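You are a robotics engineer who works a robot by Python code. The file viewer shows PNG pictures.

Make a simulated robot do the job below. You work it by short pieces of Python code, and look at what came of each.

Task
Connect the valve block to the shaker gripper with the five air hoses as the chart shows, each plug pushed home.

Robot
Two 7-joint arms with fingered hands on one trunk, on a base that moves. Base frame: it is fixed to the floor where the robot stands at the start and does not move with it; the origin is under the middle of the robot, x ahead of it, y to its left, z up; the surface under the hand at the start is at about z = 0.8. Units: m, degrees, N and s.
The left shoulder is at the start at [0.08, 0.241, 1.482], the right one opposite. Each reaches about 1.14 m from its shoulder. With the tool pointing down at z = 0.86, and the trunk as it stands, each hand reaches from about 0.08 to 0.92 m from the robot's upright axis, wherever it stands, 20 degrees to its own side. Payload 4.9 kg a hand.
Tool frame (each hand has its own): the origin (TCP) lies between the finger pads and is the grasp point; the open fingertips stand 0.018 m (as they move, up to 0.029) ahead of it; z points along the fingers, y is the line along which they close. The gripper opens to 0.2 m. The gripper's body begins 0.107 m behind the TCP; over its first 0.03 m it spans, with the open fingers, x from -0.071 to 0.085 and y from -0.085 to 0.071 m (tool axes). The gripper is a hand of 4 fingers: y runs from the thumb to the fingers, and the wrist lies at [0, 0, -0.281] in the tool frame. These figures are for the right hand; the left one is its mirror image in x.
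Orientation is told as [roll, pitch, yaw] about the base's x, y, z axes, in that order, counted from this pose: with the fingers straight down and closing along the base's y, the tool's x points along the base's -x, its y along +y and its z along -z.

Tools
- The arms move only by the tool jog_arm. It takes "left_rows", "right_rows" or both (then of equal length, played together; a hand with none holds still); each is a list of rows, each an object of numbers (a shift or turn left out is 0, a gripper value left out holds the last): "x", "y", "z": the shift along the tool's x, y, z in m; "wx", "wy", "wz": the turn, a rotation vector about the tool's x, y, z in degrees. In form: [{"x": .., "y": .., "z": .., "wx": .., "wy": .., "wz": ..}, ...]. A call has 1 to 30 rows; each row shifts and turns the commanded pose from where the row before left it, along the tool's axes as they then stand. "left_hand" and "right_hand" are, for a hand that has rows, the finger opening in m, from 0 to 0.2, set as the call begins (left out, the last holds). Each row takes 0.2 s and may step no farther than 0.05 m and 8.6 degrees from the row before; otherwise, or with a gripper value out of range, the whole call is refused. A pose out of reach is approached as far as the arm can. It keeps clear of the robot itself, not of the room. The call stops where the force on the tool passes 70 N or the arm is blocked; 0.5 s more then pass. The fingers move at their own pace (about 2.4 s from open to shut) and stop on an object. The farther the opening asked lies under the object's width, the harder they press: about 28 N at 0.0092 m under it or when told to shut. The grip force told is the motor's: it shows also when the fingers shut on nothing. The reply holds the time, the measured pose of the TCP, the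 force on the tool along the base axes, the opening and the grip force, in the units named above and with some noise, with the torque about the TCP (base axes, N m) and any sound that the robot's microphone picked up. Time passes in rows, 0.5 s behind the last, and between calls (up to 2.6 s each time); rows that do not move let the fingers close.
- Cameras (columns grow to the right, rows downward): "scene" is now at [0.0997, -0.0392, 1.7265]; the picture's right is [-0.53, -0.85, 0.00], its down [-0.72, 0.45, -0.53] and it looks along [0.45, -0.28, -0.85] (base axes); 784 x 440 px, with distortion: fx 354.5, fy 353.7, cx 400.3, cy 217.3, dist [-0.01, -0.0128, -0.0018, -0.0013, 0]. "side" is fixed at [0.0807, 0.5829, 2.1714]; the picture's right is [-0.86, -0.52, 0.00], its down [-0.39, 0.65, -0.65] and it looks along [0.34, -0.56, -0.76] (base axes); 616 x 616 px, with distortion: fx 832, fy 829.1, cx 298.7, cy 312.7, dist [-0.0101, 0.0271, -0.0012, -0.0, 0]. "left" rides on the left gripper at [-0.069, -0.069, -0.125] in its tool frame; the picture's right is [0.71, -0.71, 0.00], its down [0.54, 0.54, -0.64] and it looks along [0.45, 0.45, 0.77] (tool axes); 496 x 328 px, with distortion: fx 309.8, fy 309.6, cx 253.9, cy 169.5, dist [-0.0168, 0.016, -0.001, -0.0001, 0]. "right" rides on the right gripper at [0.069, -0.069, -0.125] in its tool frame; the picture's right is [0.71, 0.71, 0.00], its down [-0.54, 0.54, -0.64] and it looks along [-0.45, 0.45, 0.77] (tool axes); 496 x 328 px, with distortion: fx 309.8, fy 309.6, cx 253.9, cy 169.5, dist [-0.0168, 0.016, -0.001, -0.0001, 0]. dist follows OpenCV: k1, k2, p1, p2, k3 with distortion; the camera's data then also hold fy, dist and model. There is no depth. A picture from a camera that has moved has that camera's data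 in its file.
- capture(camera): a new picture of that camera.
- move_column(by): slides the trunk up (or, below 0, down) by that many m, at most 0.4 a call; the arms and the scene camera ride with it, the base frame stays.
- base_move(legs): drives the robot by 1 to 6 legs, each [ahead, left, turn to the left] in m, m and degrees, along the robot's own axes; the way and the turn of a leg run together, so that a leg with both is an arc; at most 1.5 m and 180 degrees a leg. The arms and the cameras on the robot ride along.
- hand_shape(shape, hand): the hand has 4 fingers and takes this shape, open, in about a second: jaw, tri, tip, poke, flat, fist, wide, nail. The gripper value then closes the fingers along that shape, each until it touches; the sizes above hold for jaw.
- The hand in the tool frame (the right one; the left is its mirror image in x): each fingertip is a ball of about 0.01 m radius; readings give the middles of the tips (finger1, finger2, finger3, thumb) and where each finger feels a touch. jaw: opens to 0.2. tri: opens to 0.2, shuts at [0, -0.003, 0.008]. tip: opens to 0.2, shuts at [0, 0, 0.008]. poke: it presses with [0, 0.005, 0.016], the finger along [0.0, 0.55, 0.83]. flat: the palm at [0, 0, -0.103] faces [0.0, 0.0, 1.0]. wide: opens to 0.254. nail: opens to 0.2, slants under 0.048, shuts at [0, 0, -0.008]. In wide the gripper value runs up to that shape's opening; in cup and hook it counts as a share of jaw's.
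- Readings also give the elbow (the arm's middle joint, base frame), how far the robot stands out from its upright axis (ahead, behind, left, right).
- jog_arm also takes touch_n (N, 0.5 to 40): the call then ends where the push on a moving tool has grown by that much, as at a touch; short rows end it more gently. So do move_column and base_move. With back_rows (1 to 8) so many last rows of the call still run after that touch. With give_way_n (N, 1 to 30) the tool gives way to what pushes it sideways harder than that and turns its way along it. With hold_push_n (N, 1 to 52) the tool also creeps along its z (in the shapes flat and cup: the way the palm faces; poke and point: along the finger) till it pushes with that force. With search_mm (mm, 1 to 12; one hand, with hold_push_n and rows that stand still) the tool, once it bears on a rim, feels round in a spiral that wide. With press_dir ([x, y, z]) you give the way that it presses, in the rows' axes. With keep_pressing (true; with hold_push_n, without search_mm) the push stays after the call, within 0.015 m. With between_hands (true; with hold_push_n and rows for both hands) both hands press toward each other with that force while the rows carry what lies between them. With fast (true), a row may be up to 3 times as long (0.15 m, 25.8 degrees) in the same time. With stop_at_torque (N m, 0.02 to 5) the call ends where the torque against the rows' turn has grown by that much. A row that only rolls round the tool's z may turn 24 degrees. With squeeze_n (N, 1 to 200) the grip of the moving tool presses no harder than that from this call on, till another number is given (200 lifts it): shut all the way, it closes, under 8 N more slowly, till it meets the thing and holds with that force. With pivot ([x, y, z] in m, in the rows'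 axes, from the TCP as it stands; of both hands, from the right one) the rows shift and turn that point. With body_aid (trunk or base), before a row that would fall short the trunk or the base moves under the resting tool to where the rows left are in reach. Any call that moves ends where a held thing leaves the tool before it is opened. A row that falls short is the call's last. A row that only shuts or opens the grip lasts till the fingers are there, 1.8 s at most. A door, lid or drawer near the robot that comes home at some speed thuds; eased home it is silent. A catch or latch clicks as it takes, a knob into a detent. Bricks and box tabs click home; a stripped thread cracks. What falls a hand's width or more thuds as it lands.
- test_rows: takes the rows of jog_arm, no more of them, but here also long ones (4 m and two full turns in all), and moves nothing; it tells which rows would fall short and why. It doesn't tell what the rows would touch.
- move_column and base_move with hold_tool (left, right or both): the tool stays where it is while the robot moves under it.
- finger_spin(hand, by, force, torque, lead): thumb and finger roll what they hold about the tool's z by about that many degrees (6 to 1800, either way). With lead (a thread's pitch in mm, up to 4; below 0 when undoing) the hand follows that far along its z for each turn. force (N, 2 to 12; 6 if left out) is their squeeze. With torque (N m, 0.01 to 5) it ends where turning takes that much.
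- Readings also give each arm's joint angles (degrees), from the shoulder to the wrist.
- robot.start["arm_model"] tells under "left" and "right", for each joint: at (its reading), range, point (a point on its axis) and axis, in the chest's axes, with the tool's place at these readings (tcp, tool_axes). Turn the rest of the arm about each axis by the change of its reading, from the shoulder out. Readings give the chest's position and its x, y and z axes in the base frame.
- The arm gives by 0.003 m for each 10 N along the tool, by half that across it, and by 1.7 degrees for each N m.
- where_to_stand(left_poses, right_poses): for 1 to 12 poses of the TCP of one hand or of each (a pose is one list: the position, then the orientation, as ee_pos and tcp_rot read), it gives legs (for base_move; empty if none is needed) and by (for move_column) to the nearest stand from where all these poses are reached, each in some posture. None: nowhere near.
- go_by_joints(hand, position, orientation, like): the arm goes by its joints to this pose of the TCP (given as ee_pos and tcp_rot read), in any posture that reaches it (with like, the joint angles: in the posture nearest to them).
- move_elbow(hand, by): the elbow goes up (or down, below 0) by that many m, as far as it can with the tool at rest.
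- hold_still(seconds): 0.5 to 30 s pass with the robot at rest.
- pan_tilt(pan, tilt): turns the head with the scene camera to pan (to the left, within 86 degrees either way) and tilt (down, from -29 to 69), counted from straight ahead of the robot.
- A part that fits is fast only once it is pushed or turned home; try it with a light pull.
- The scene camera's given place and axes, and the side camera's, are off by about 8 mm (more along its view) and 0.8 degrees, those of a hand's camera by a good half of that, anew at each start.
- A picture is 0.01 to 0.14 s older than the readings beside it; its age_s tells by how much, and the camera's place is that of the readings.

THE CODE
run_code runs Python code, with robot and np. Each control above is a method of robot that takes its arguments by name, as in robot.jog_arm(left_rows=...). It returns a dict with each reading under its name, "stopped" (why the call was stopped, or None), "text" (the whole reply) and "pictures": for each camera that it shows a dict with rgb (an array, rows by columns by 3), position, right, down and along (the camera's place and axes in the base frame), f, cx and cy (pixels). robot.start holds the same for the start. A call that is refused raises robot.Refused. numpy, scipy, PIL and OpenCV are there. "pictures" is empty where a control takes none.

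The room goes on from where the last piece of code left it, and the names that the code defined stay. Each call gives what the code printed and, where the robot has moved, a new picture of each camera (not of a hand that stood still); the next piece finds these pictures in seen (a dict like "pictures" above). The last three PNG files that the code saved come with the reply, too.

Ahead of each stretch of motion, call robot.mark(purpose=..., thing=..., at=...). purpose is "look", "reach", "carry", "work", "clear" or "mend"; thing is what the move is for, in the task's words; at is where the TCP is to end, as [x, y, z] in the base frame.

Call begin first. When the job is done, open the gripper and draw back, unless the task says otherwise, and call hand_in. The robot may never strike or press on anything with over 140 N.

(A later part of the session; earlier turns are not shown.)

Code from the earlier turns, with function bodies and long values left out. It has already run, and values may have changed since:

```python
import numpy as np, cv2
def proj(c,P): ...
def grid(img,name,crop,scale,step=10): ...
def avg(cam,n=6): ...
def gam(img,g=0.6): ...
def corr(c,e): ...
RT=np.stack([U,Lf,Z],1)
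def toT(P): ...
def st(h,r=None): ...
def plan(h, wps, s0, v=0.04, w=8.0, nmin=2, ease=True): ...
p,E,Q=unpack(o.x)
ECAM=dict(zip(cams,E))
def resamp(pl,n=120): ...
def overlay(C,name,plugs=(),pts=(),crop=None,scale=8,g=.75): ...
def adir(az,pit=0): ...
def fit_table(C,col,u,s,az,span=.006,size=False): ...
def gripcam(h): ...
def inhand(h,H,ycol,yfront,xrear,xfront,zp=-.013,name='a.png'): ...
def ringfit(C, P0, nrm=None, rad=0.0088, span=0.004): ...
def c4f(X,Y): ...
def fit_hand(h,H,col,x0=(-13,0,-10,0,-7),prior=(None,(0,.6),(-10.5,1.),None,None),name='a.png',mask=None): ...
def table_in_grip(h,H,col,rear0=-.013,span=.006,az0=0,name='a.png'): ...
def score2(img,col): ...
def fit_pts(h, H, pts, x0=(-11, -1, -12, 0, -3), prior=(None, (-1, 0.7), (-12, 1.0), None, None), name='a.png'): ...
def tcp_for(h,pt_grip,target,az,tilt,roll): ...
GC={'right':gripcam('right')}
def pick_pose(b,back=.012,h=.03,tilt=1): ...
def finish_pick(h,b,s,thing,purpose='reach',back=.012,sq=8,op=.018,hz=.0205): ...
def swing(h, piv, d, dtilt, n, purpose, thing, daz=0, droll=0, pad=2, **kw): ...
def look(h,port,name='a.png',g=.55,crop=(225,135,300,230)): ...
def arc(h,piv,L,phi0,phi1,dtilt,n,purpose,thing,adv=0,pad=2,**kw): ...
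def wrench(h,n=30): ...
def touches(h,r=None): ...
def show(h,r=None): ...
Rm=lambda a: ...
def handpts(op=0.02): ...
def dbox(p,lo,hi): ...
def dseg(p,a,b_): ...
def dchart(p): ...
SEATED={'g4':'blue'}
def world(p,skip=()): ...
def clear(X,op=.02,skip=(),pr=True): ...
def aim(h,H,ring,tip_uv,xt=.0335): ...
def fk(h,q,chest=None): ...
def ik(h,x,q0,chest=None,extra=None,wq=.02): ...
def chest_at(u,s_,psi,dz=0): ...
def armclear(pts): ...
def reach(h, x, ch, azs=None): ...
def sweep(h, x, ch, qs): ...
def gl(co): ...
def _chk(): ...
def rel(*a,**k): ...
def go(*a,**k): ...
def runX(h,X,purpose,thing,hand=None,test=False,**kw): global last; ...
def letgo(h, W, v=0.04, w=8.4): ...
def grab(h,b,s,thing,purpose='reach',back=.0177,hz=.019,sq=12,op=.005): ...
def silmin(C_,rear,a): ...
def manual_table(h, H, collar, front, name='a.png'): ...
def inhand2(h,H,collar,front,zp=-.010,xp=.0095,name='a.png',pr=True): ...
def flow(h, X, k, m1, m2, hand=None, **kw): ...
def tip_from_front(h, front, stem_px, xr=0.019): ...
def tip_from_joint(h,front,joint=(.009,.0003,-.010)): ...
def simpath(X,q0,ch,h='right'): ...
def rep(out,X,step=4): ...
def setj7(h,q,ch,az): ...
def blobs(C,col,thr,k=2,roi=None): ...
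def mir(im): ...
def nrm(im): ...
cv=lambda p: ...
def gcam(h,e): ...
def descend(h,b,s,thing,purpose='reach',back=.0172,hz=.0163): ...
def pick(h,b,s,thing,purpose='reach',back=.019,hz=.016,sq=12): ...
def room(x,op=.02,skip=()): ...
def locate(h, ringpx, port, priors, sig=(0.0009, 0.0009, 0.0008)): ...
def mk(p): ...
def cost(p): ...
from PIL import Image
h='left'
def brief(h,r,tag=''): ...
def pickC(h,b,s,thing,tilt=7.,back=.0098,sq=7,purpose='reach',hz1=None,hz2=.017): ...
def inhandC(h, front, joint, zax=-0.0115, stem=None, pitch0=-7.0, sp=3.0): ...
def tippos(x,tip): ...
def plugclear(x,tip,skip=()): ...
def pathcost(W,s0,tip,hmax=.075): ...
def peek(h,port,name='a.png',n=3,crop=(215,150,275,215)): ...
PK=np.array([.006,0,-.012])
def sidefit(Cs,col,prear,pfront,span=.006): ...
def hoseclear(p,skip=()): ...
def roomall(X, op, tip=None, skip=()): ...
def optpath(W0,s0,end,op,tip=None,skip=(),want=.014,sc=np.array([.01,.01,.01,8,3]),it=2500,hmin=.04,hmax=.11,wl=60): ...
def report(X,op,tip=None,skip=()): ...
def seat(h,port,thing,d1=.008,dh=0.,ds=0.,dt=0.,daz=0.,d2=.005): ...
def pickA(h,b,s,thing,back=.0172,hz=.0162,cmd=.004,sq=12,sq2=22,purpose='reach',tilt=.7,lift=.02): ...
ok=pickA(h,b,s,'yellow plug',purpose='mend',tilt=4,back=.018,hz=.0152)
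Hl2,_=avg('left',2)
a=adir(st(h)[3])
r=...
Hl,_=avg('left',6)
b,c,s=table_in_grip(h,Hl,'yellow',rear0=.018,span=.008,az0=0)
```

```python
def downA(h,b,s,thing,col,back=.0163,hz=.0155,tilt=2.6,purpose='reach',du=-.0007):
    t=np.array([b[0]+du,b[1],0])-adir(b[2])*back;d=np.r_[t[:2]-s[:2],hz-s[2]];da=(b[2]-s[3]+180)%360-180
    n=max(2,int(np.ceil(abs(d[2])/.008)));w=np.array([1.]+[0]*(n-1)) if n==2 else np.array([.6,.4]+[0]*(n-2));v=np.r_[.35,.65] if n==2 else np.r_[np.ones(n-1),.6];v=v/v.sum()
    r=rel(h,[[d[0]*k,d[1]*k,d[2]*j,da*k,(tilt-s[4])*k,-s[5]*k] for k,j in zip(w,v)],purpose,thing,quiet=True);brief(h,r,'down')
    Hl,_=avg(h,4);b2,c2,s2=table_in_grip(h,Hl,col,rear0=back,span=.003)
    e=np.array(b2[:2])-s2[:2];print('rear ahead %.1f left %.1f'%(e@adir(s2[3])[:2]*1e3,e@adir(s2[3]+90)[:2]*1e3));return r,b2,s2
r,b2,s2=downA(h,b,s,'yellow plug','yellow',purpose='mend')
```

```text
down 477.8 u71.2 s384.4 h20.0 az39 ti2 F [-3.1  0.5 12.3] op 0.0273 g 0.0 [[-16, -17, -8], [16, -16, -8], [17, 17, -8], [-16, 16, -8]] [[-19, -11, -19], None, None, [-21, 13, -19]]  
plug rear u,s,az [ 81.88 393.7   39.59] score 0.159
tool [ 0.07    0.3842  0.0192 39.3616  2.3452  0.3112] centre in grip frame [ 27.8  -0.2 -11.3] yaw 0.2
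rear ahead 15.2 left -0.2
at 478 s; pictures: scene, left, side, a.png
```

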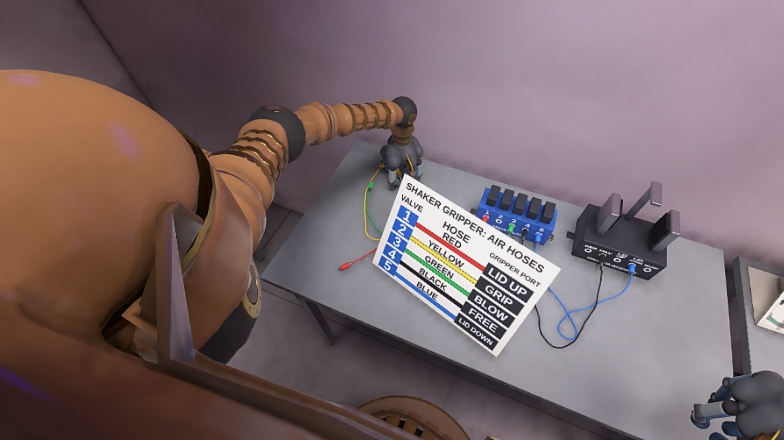

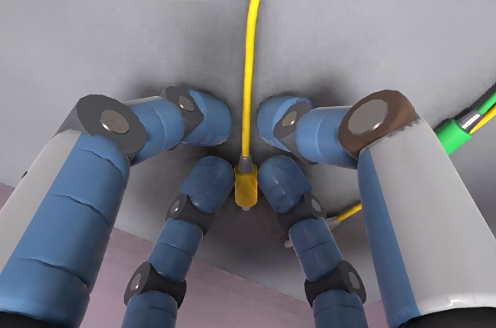

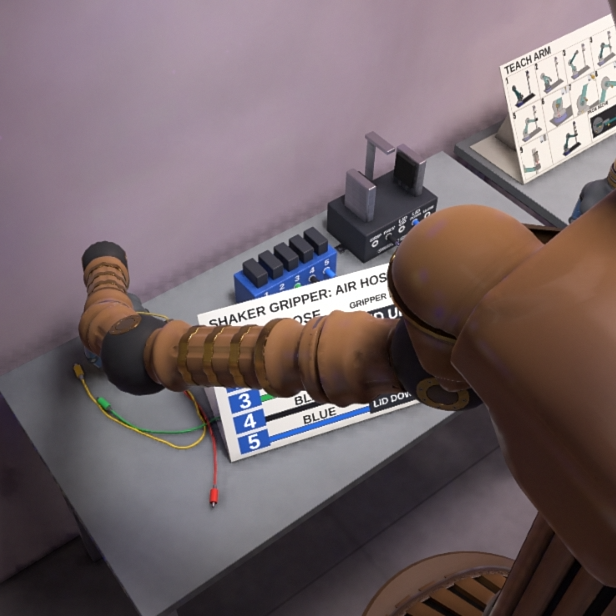

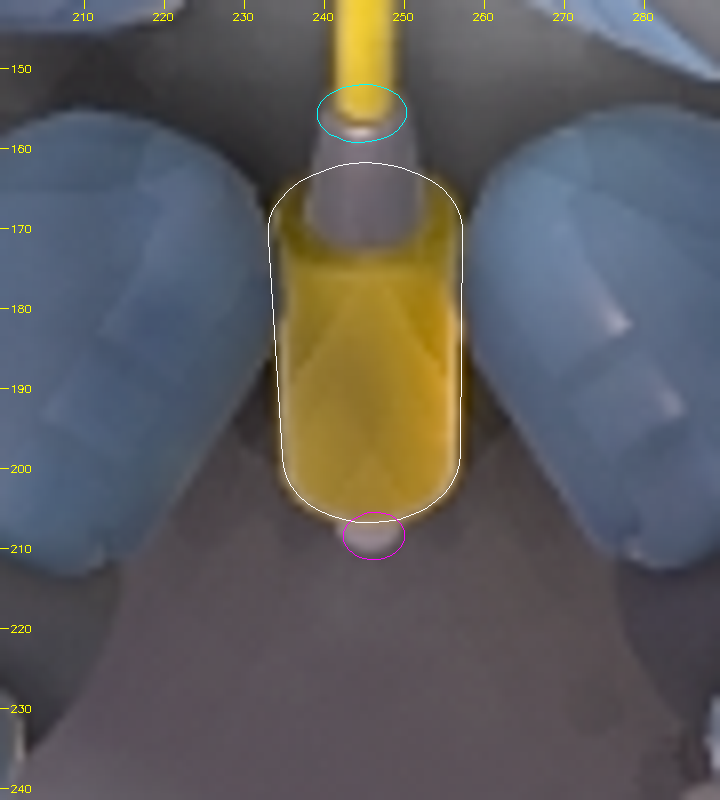

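```python
def closeA(h,thing,cmd=.004,sq=12,sq1=16,sq2=22,purpose='reach',lift=.02):
    r=rel(h,[[0,0,0]]*2,purpose,thing,hand=cmd,squeeze_n=sq,quiet=True);brief(h,r,'pinch')
    if r[h+'_gripper_force']<2: return False
    if r[h+'_opening']>.0185: return 'body'
    r=rel(h,[[0,0,-.003 if r['stopped'] else 0]],purpose,thing,hand=0.,squeeze_n=sq1,quiet=True);brief(h,r,'shut')
    if r[h+'_opening']<.003: return False
    r=rel(h,[[0,0,-.003 if r['stopped'] else 0]],purpose,thing,squeeze_n=sq2,quiet=True);brief(h,r,'shut')
    if r[h+'_opening']<.003: return False
    for k in range(3):
        left=.018+lift-st(h)[2]
        if left<.004: break
        stp=[];z=0
        for e in (.005,.007,.007,.006):
            e=min(e,left-z)
            if e>1e-4: stp.append([0,0,e]);z+=e
        r=rel(h,stp,'carry',thing,quiet=True);brief(h,r,'lift')
        if r[h+'_opening']<.003: return False
        if not r['stopped']: break
    return True
ok=closeA(h,'yellow plug',purpose='mend');print(ok)
Hl2,_=avg('left',1)
grid(Hl2['rgb'],'b.png',(205,110,290,240),8)
```

```text
pinch 478.7 u71.7 s384.3 h20.1 az39 ti2 F [-1.3 -0.1 11.3] op 0.0099 g 9.0 [[-10, -10, -8], [14, -15, -9], [9, 10, -9], [-9, 9, -8]] [[-12, -5, -19], [17, -7, -10], [7, 9, -14], [-14, 6, -20]]  
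shut 479.8 u72.0 s384.1 h18.5 az39 ti2 F [-0.6 -0.9  8.6] op 0.0099 g 14.0 [[-7, -9, -7], [5, -8, -5], [8, 8, -7], [-7, 7, -6]] [[-6, -6, -12], [6, -4, -11], None, None]  
shut 480.4 u72.0 s383.9 h18.2 az39 ti2 F [-2.2 -0.7  8.9] op 0.0094 g 19.8 [[-7, -9, -7], [5, -7, -4], [7, 6, -6], [-7, 8, -6]] [None, None, None, None]  
lift 481.6 u72.0 s386.1 h34.1 az39 ti3 F [-0.5  0.1 -0.3] op 0.0087 g 9.4 [[-7, -9, -6], [5, -7, -4], [7, 7, -6], [-7, 8, -6]] [None, None, None, None]  
True
at 482 s; pictures: scene, left, side, b.png
```

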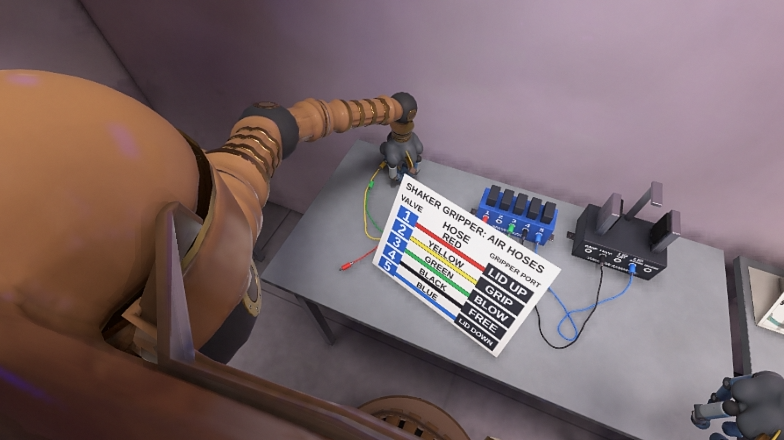

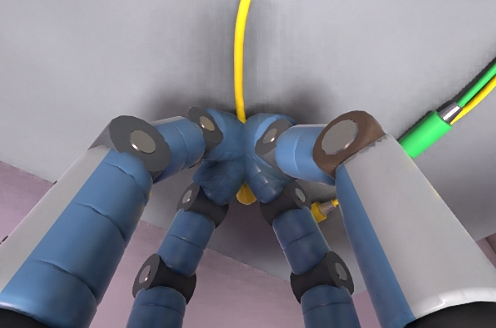

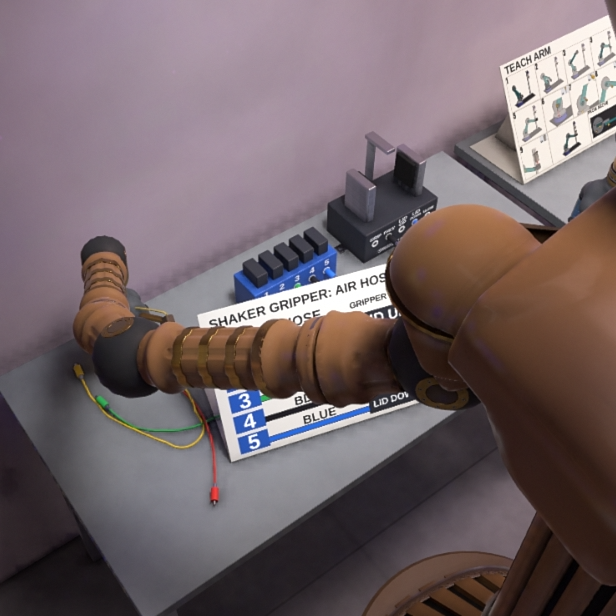

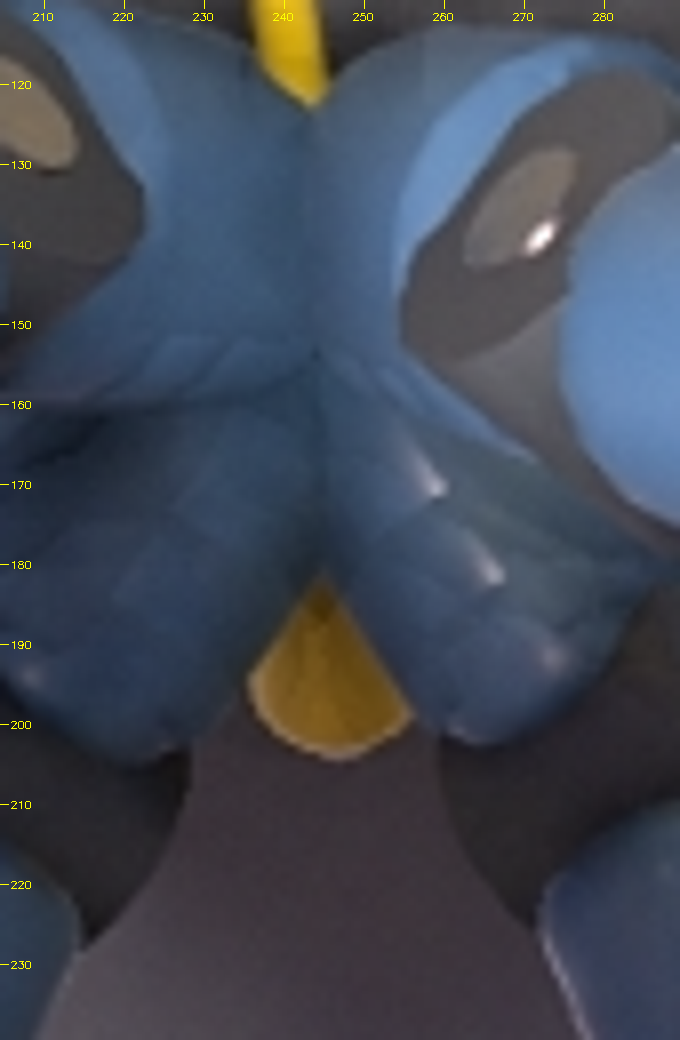

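```python
tip=np.array([.053,0,-.0225]);print(proj(GC[h],tip))
q=toT(Q['v2']);s0=st(h)
pre=np.array(tcp_for(h,tip,q+[-.009,0,.002],2,4,0));print(pre.round(4));report(pre,.012,tip)
W=optpath([[.045,.335,.055,-10,0],[-.035,.205,.07,-68,0],[-.066,.125,.09,-74,0],[-.068,.052,.098,-55,0],[-.064,.031,.088,-17,0]],s0,pre,.012,tip,it=4000,hmax=.10,sc=np.array([.006,.006,.006,6,2]))
X=plan(h,W,s0,v=.025,w=7.5);report(X,.012,tip);print(len(X))
print(runX(h,X,'carry','yellow plug',test=True))
```

```text
[[246.6255 200.4949]]
[-0.0648  0.0327  0.0714  2.      4.      0.    ]
hard [13]
soft [9]
plug [6]
cost 47.4 [[0.044, 0.334, 0.048, -10.669, 0.345, 0.0], [-0.032, 0.2, 0.069, -68.805, 0.379, 0.0], [-0.075, 0.121, 0.087, -71.849, 0.384, 0.0], [-0.062, -0.022, 0.1, -22.269, -1.362, 0.0], [-0.067, 0.021, 0.1, 13.362, -2.475, 0.0], [-0.065, 0.033, 0.071, 2.0, 4.0, 0.0]]
hard [80, 83, 87, 82, 77, 74, 71, 70, 69, 68, 67, 66, 63, 57, 51, 37, 25, 22, 16, 14, 17, 17, 17, 15, 14, 14, 14, 16, 15, 14, 14, 15, 14, 13, 13, 13]
soft [99, 99, 99, 99, 99, 99, 99, 99, 99, 99, 99, 99, 99, 99, 82, 66, 51, 35, 18, 12, 15, 24, 19, 14, 16, 17, 14, 14, 17, 15, 12, 16, 31, 20, 12, 9]
plug [99, 99, 99, 99, 99, 99, 99, 99, 99, 99, 99, 99, 99, 97, 73, 51, 37, 36, 47, 54, 52, 47, 39, 31, 24, 18, 13, 10, 8, 8, 8, 10, 12, 9, 7, 6]
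36
every row is in reach
left fingertips at the last pose, as now bent (base frame): [[0.636, -0.45, 0.893], [0.648, -0.455, 0.896], [0.655, -0.444, 0.894], [0.644, -0.436, 0.894]]
at 482 s; pictures: scene, side
```

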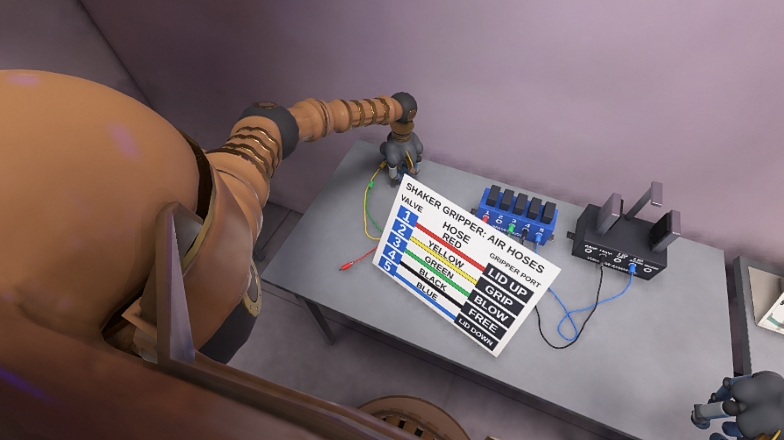

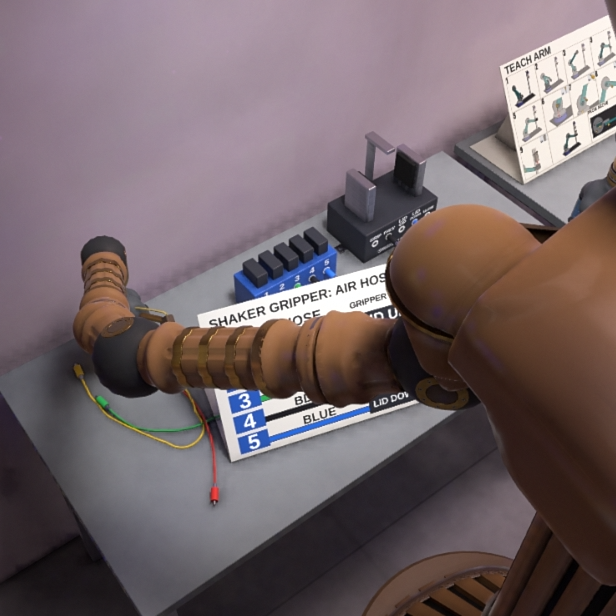

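```python
for W in ([[.044,.334,.050,-12,0,0],[-.032,.20,.069,-68,0,0],[-.070,.118,.090,-72,0,0],[-.066,.048,.096,-48,-2,0],[-.0635,.031,.090,-14,-1,0],list(pre)],
          [[.044,.334,.050,-12,0,0],[-.032,.20,.069,-68,0,0],[-.070,.118,.090,-72,0,0],[-.066,.040,.096,-50,-2,0],[-.063,.027,.091,-16,-2,0],list(pre)]):
    X=plan(h,W,s0,v=.026,w=8);report(X,.012,tip);print(len(X))
```

```text
hard [80, 83, 87, 82, 78, 74, 72, 71, 69, 68, 65, 61, 55, 47, 34, 25, 23, 18, 19, 17, 14, 12, 9, 6, 5, 5, 7, 9, 12, 13]
soft [99, 99, 99, 99, 99, 99, 99, 99, 99, 99, 99, 99, 99, 79, 64, 47, 30, 14, 12, 17, 28, 19, 16, 15, 15, 16, 18, 18, 12, 9]
plug [99, 99, 99, 99, 99, 99, 99, 99, 99, 99, 99, 99, 97, 72, 49, 34, 35, 45, 49, 44, 36, 29, 23, 18, 13, 10, 8, 7, 6, 6]
30
hard [80, 82, 87, 83, 78, 75, 72, 71, 70, 68, 66, 63, 57, 50, 39, 28, 25, 19, 18, 18, 16, 13, 12, 11, 8, 7, 8, 9, 10, 12, 13]
soft [99, 99, 99, 99, 99, 99, 99, 99, 99, 99, 99, 99, 99, 85, 68, 55, 35, 19, 13, 15, 24, 20, 14, 12, 12, 12, 13, 15, 17, 11, 9]
plug [99, 99, 99, 99, 99, 99, 99, 99, 99, 99, 99, 99, 99, 79, 56, 38, 33, 42, 49, 47, 41, 34, 28, 22, 16, 12, 9, 8, 7, 6, 6]
31
at 482 s; pictures: none, as the robot has not moved
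```

```python
X=plan(h,W,s0,v=.0272,w=8.2);print(len(X))
r=runX(h,X,'carry','yellow plug');brief(h,r)
H=peek(h,'v2',crop=(215,170,275,235))
```

```text
30
left T [-0.0652  0.0343  0.0713  1.8213  4.2417  0.0029] F(T) [-0.1 -0.3 -0.4]  M [-0.02 -0.04  0.01] open 0.006 grip 9.9
  j [32.4, 64.1, -104.5, 86.3, 59.8, -73.8, 27.7] elbow [-0.259  0.391  0.475] stopped None t 488.6 
  tips [[-6.3, -7.7, -6.5], [5.9, -7.0, -5.3], [6.6, 7.1, -5.6], [-7.1, 7.7, -7.5]]
  touch [None, None, None, None]
 488.6 u-65.2 s34.3 h71.3 az2 ti4 F [-0.1 -0.3 -0.4] op 0.006 g 9.9 [[-6, -8, -6], [6, -7, -5], [7, 7, -6], [-7, 8, -8]] [None, None, None, None]  
ring [-0.0014  0.0362  0.0504] r 8.76 px [246.9 204.9] score 0.153
tool [-0.0657  0.0341  0.0729]
at 489 s; pictures: scene, left, side, a.png
```

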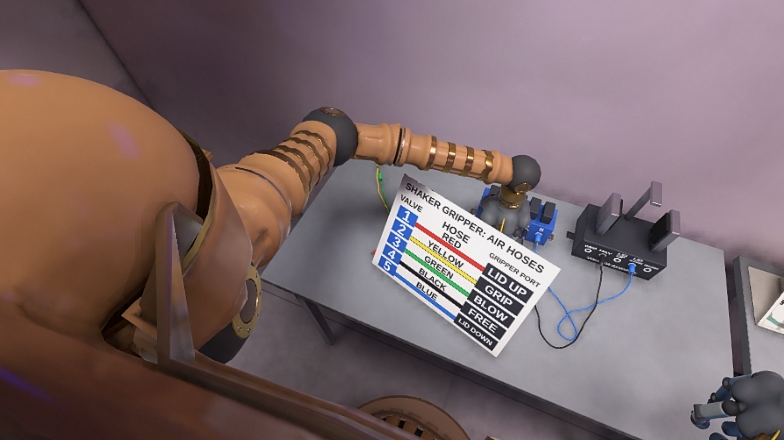

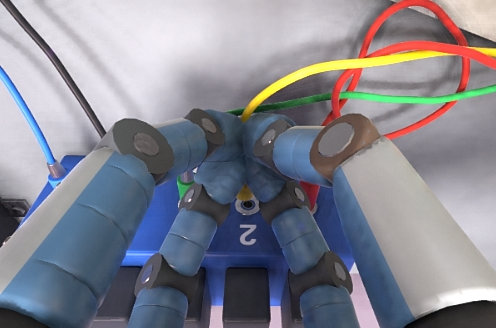

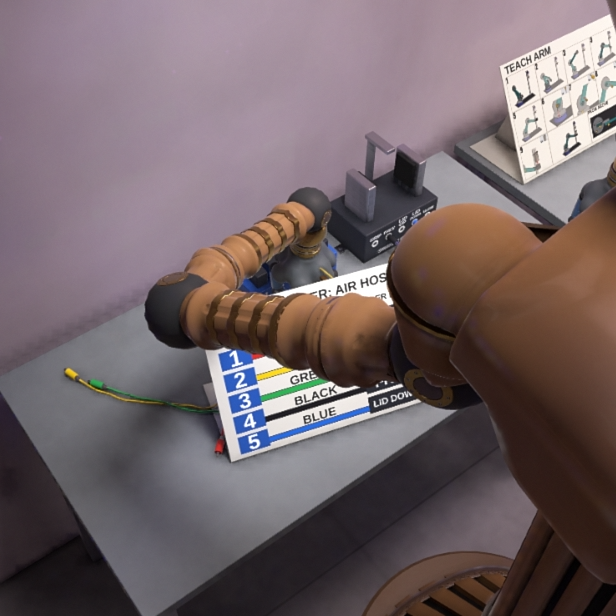

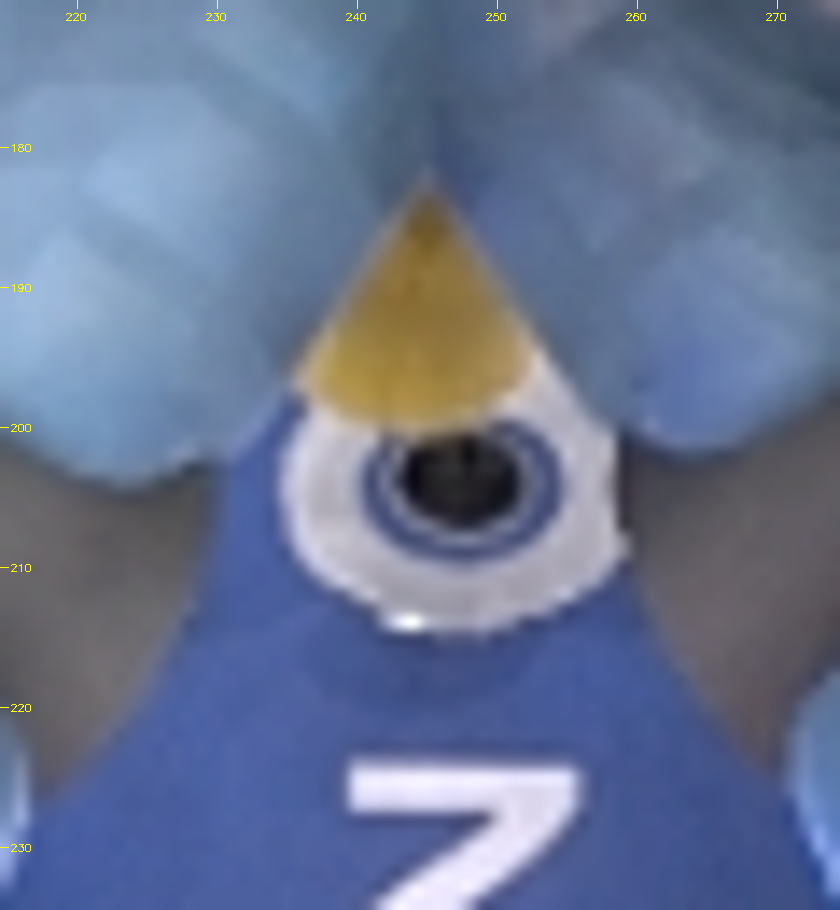

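```python
tip=np.array([.052,-.0018,-.0245]);print(proj(GC[h],tip))
r=swing(h,tip,[.005,.0027,.0014],4,3,'work','yellow plug into valve port 2',daz=0,pad=0,quiet=True);brief(h,r)
H=peek(h,'v2',crop=(215,165,275,230));report(st(h),.012)
```

```text
[[244.014  197.3882]]
 489.7 u-62.2 s34.5 h68.4 az2 ti8 F [-0.7  0.5  0.3] op 0.006 g 9.9 [[-6, -8, -6], [6, -7, -5], [7, 7, -6], [-7, 8, -8]] [None, None, None, None]  
ring [-0.0014  0.0355  0.0497] r 8.64 px [244.1 200.2] score 0.105
tool [-0.0624  0.0352  0.0686]
hard [13]
soft [8]
plug [50]
at 490 s; pictures: scene, left, side, a.png
```

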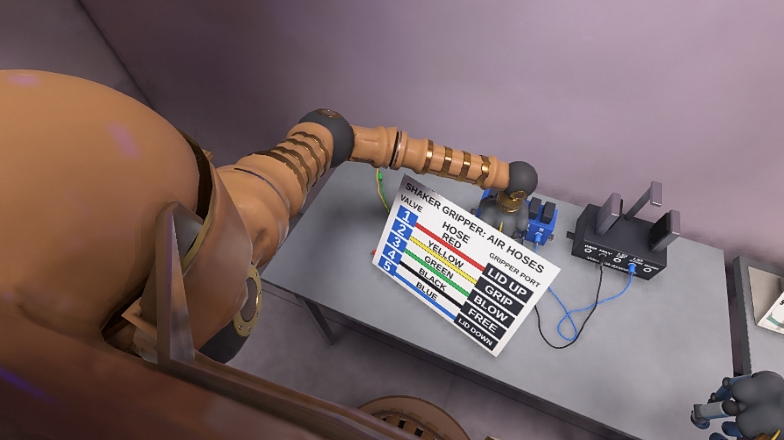

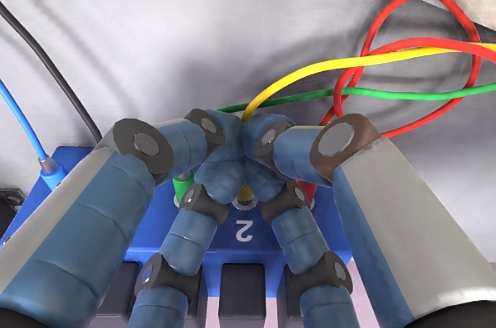

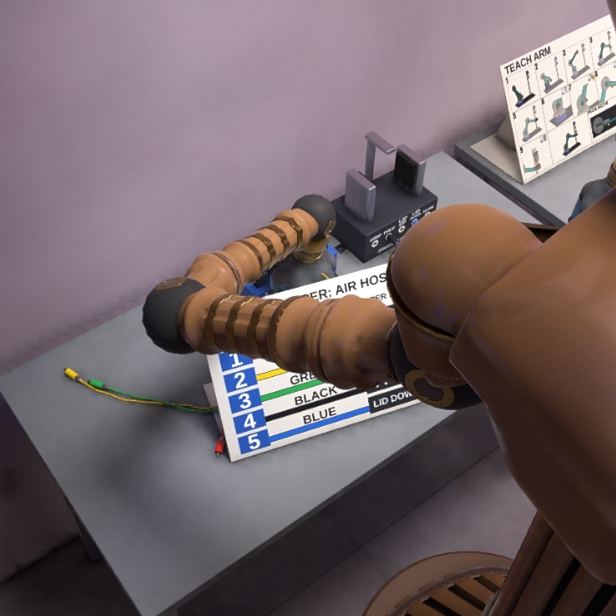

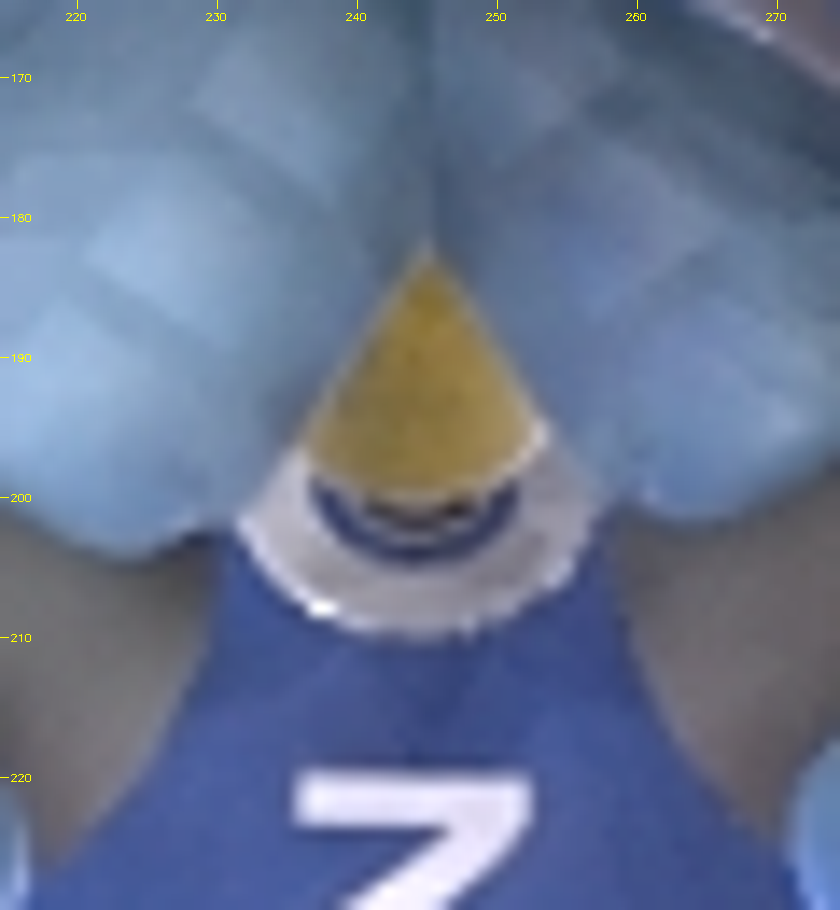

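```python
r=rel(h,[[.002,0,-.001],[.0025,0,-.0018],[.002,0,-.0014],[0,0,0],[0,0,0]],'work','yellow plug into valve port 2',quiet=True);brief(h,r);print(np.array(r.get(h+'_mean force'))@RT)
H=peek(h,'v2',crop=(215,165,275,230))
```

```text
491.1 u-55.1 s35.6 h64.9 az2 ti8 F [-4.1 -0.2  0.7] op 0.0052 g 22.4 [[-5, -7, -8], [6, -5, -5], [5, 5, -5], [-7, 8, -8]] [None, None, None, None]  
[-3.4925 -0.1384 -0.39  ]
ring [-0.0014  0.0357  0.0505] r 8.73 px [243.6 200.2] score 0.081
tool [-0.0572  0.0357  0.0658]
at 491 s; pictures: scene, left, side, a.png
```

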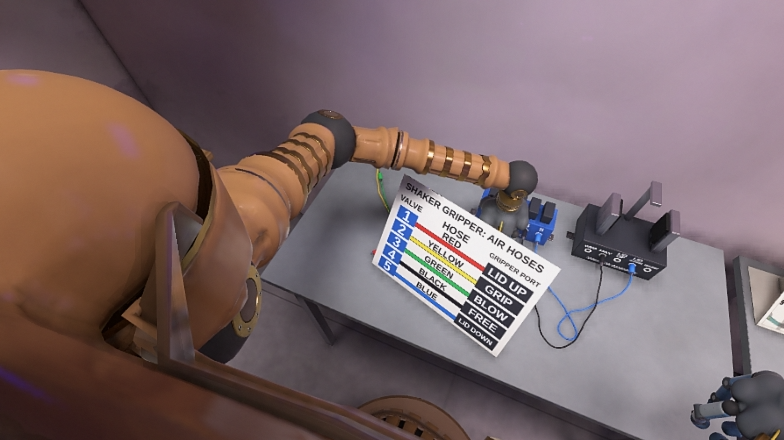

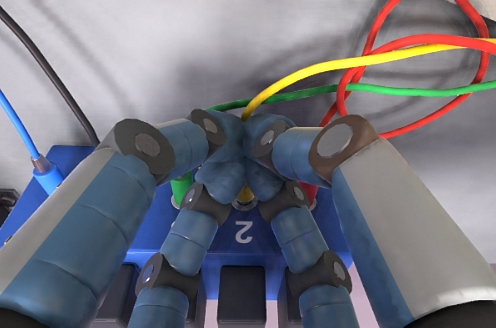

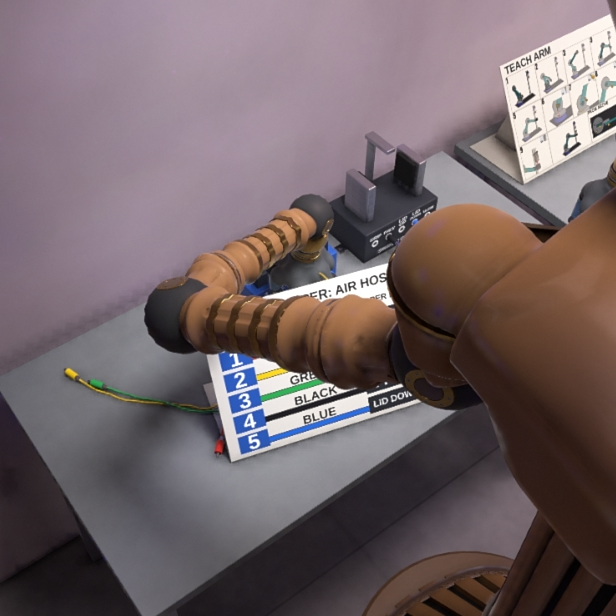

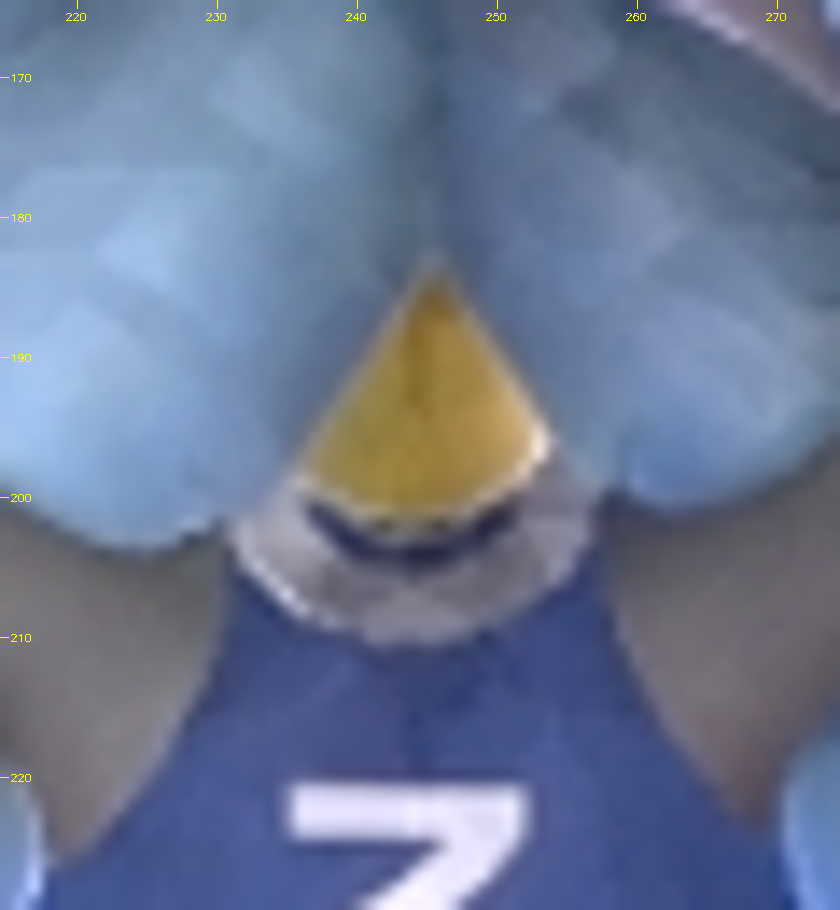

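```python
def seat(h,port,thing,d1=.008,dh=0.,ds=0.,dt=0.,daz=0.,d2=.005):
    s=st(h);X=[s];p0=s[:3]+Rm(s[3:])@PK
    for f,g in zip((.15,.4,.7,1.),(.55,.9,1,1)):
        a=s[3:]+np.array([daz,dt,0])*f;X.append(np.r_[p0+[d1*f,ds*g,dh*g]-Rm(a)@PK,a])
    r=rel(h,list(np.diff(X,axis=0)),'work',thing,quiet=True);brief(h,r,'push')
    for k in range(2):
        if r.get('heard')=='snap' or r['stopped'] or (np.array(r[h+'_force'])@RT)[0]<-16: break
        r=swing(h,PK,[d2 if k==0 else .003,0,0],0,2,'work',thing,pad=0,quiet=True);brief(h,r,'push')
    if r.get('heard')!='snap': return False
    F=-(np.array(r[h+'_force'])@RT)[0];back=.003+.0007*max(F,0)
    r=rel(h,[[-back*.36,0,0],[-back*.36,0,0],[-back*.28,0,0],[0,0,0],[0,0,0]],'work',thing,quiet=True);brief(h,r,'pull');print('pull force',(np.array(r.get(h+'_mean force',r[h+'_force']))@RT).round(1))
    return True
ok=seat(h,'v2','yellow plug into valve port 2',d1=.0075,dh=-.0025,ds=-.0004);print(ok)
H=peek(h,'v2',n=2,crop=(215,165,275,230))
```

```text
push 492.2 u-53.7 s32.8 h62.2 az2 ti8 F [-12.1   0.4   0.2] op 0.0053 g 21.5 [[-7, -7, -8], [4, -6, -4], [5, 5, -7], [-7, 8, -8]] [None, None, None, None]  
push 492.9 u-49.3 s33.3 h62.4 az2 ti7 F [-13.6   1.7  -0.3] op 0.0053 g 21.7 [[-7, -6, -7], [4, -6, -4], [5, 5, -7], [-7, 8, -8]] [None, None, None, None] snap 
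pull 494.0 u-51.8 s36.0 h62.9 az2 ti9 F [ 5.9 -0.5  1.1] op 0.0051 g 21.9 [[-5, -7, -7], [5, -6, -6], [6, 6, -6], [-7, 7, -7]] [None, None, None, None]  
pull force [6.5 0.1 0.5]
True
ring [-0.0014  0.0348  0.0499] r 8.06 px [242.7 200.1] score 0.06
tool [-0.053   0.0353  0.0618]
at 494 s; pictures: scene, left, side, a.png
```

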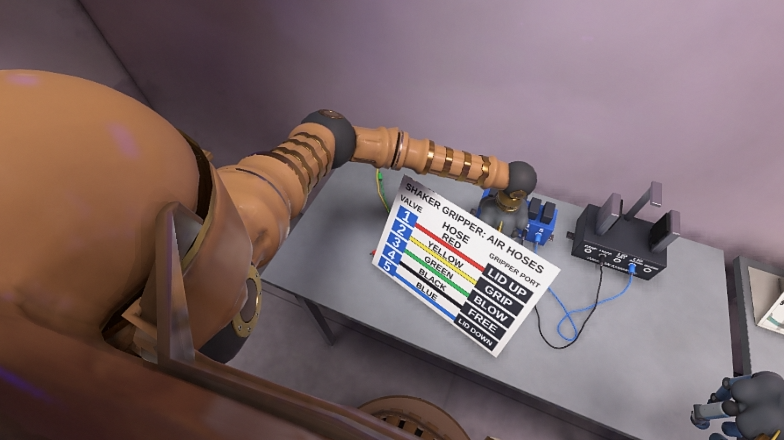

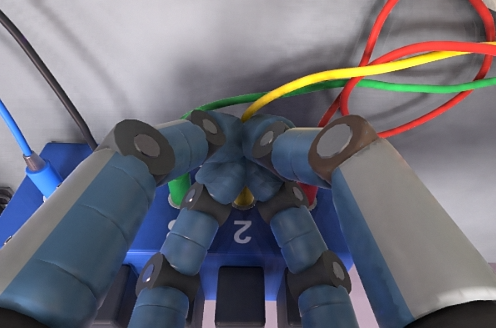

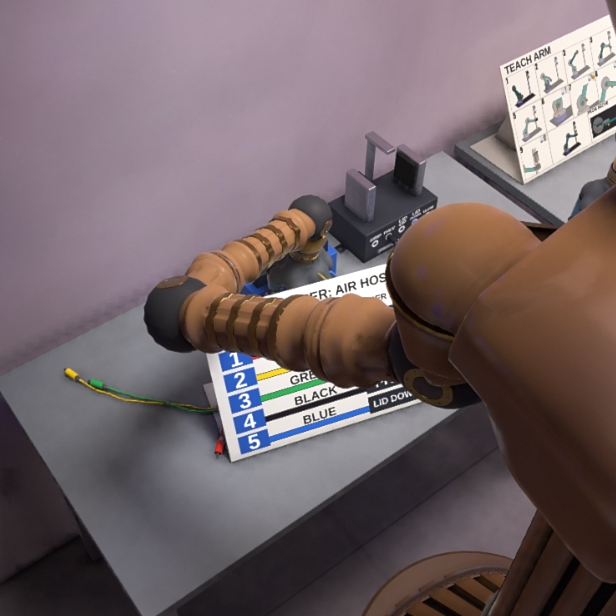

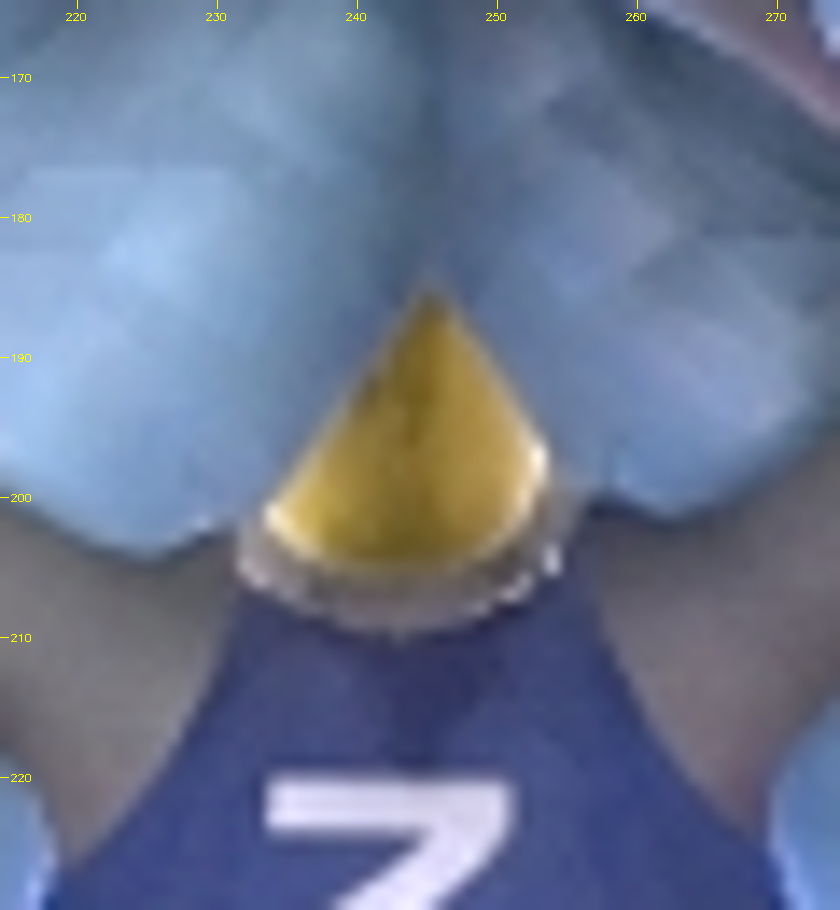

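```python
SEATED['v2']='yellow'
H,_=avg(h,4)
Image.fromarray(np.uint8(np.clip(H['rgb'][0:170,180:496],0,255))).resize((316*4,170*4),Image.BICUBIC).save('c.png')
cs,_=avg('side',8);Cs=corr(cs,ECAM['side'])
grid(gam(np.clip(cs['rgb']*1.35,0,255).astype('u1'),.8),'b.png',(55,355,245,470),7)
grid(gam(np.clip(cs['rgb']*1.8,0,255).astype('u1'),.75),'a.png',(180,385,245,470),13)
```

```text
at 494 s; pictures: c.png, b.png, a.png
```

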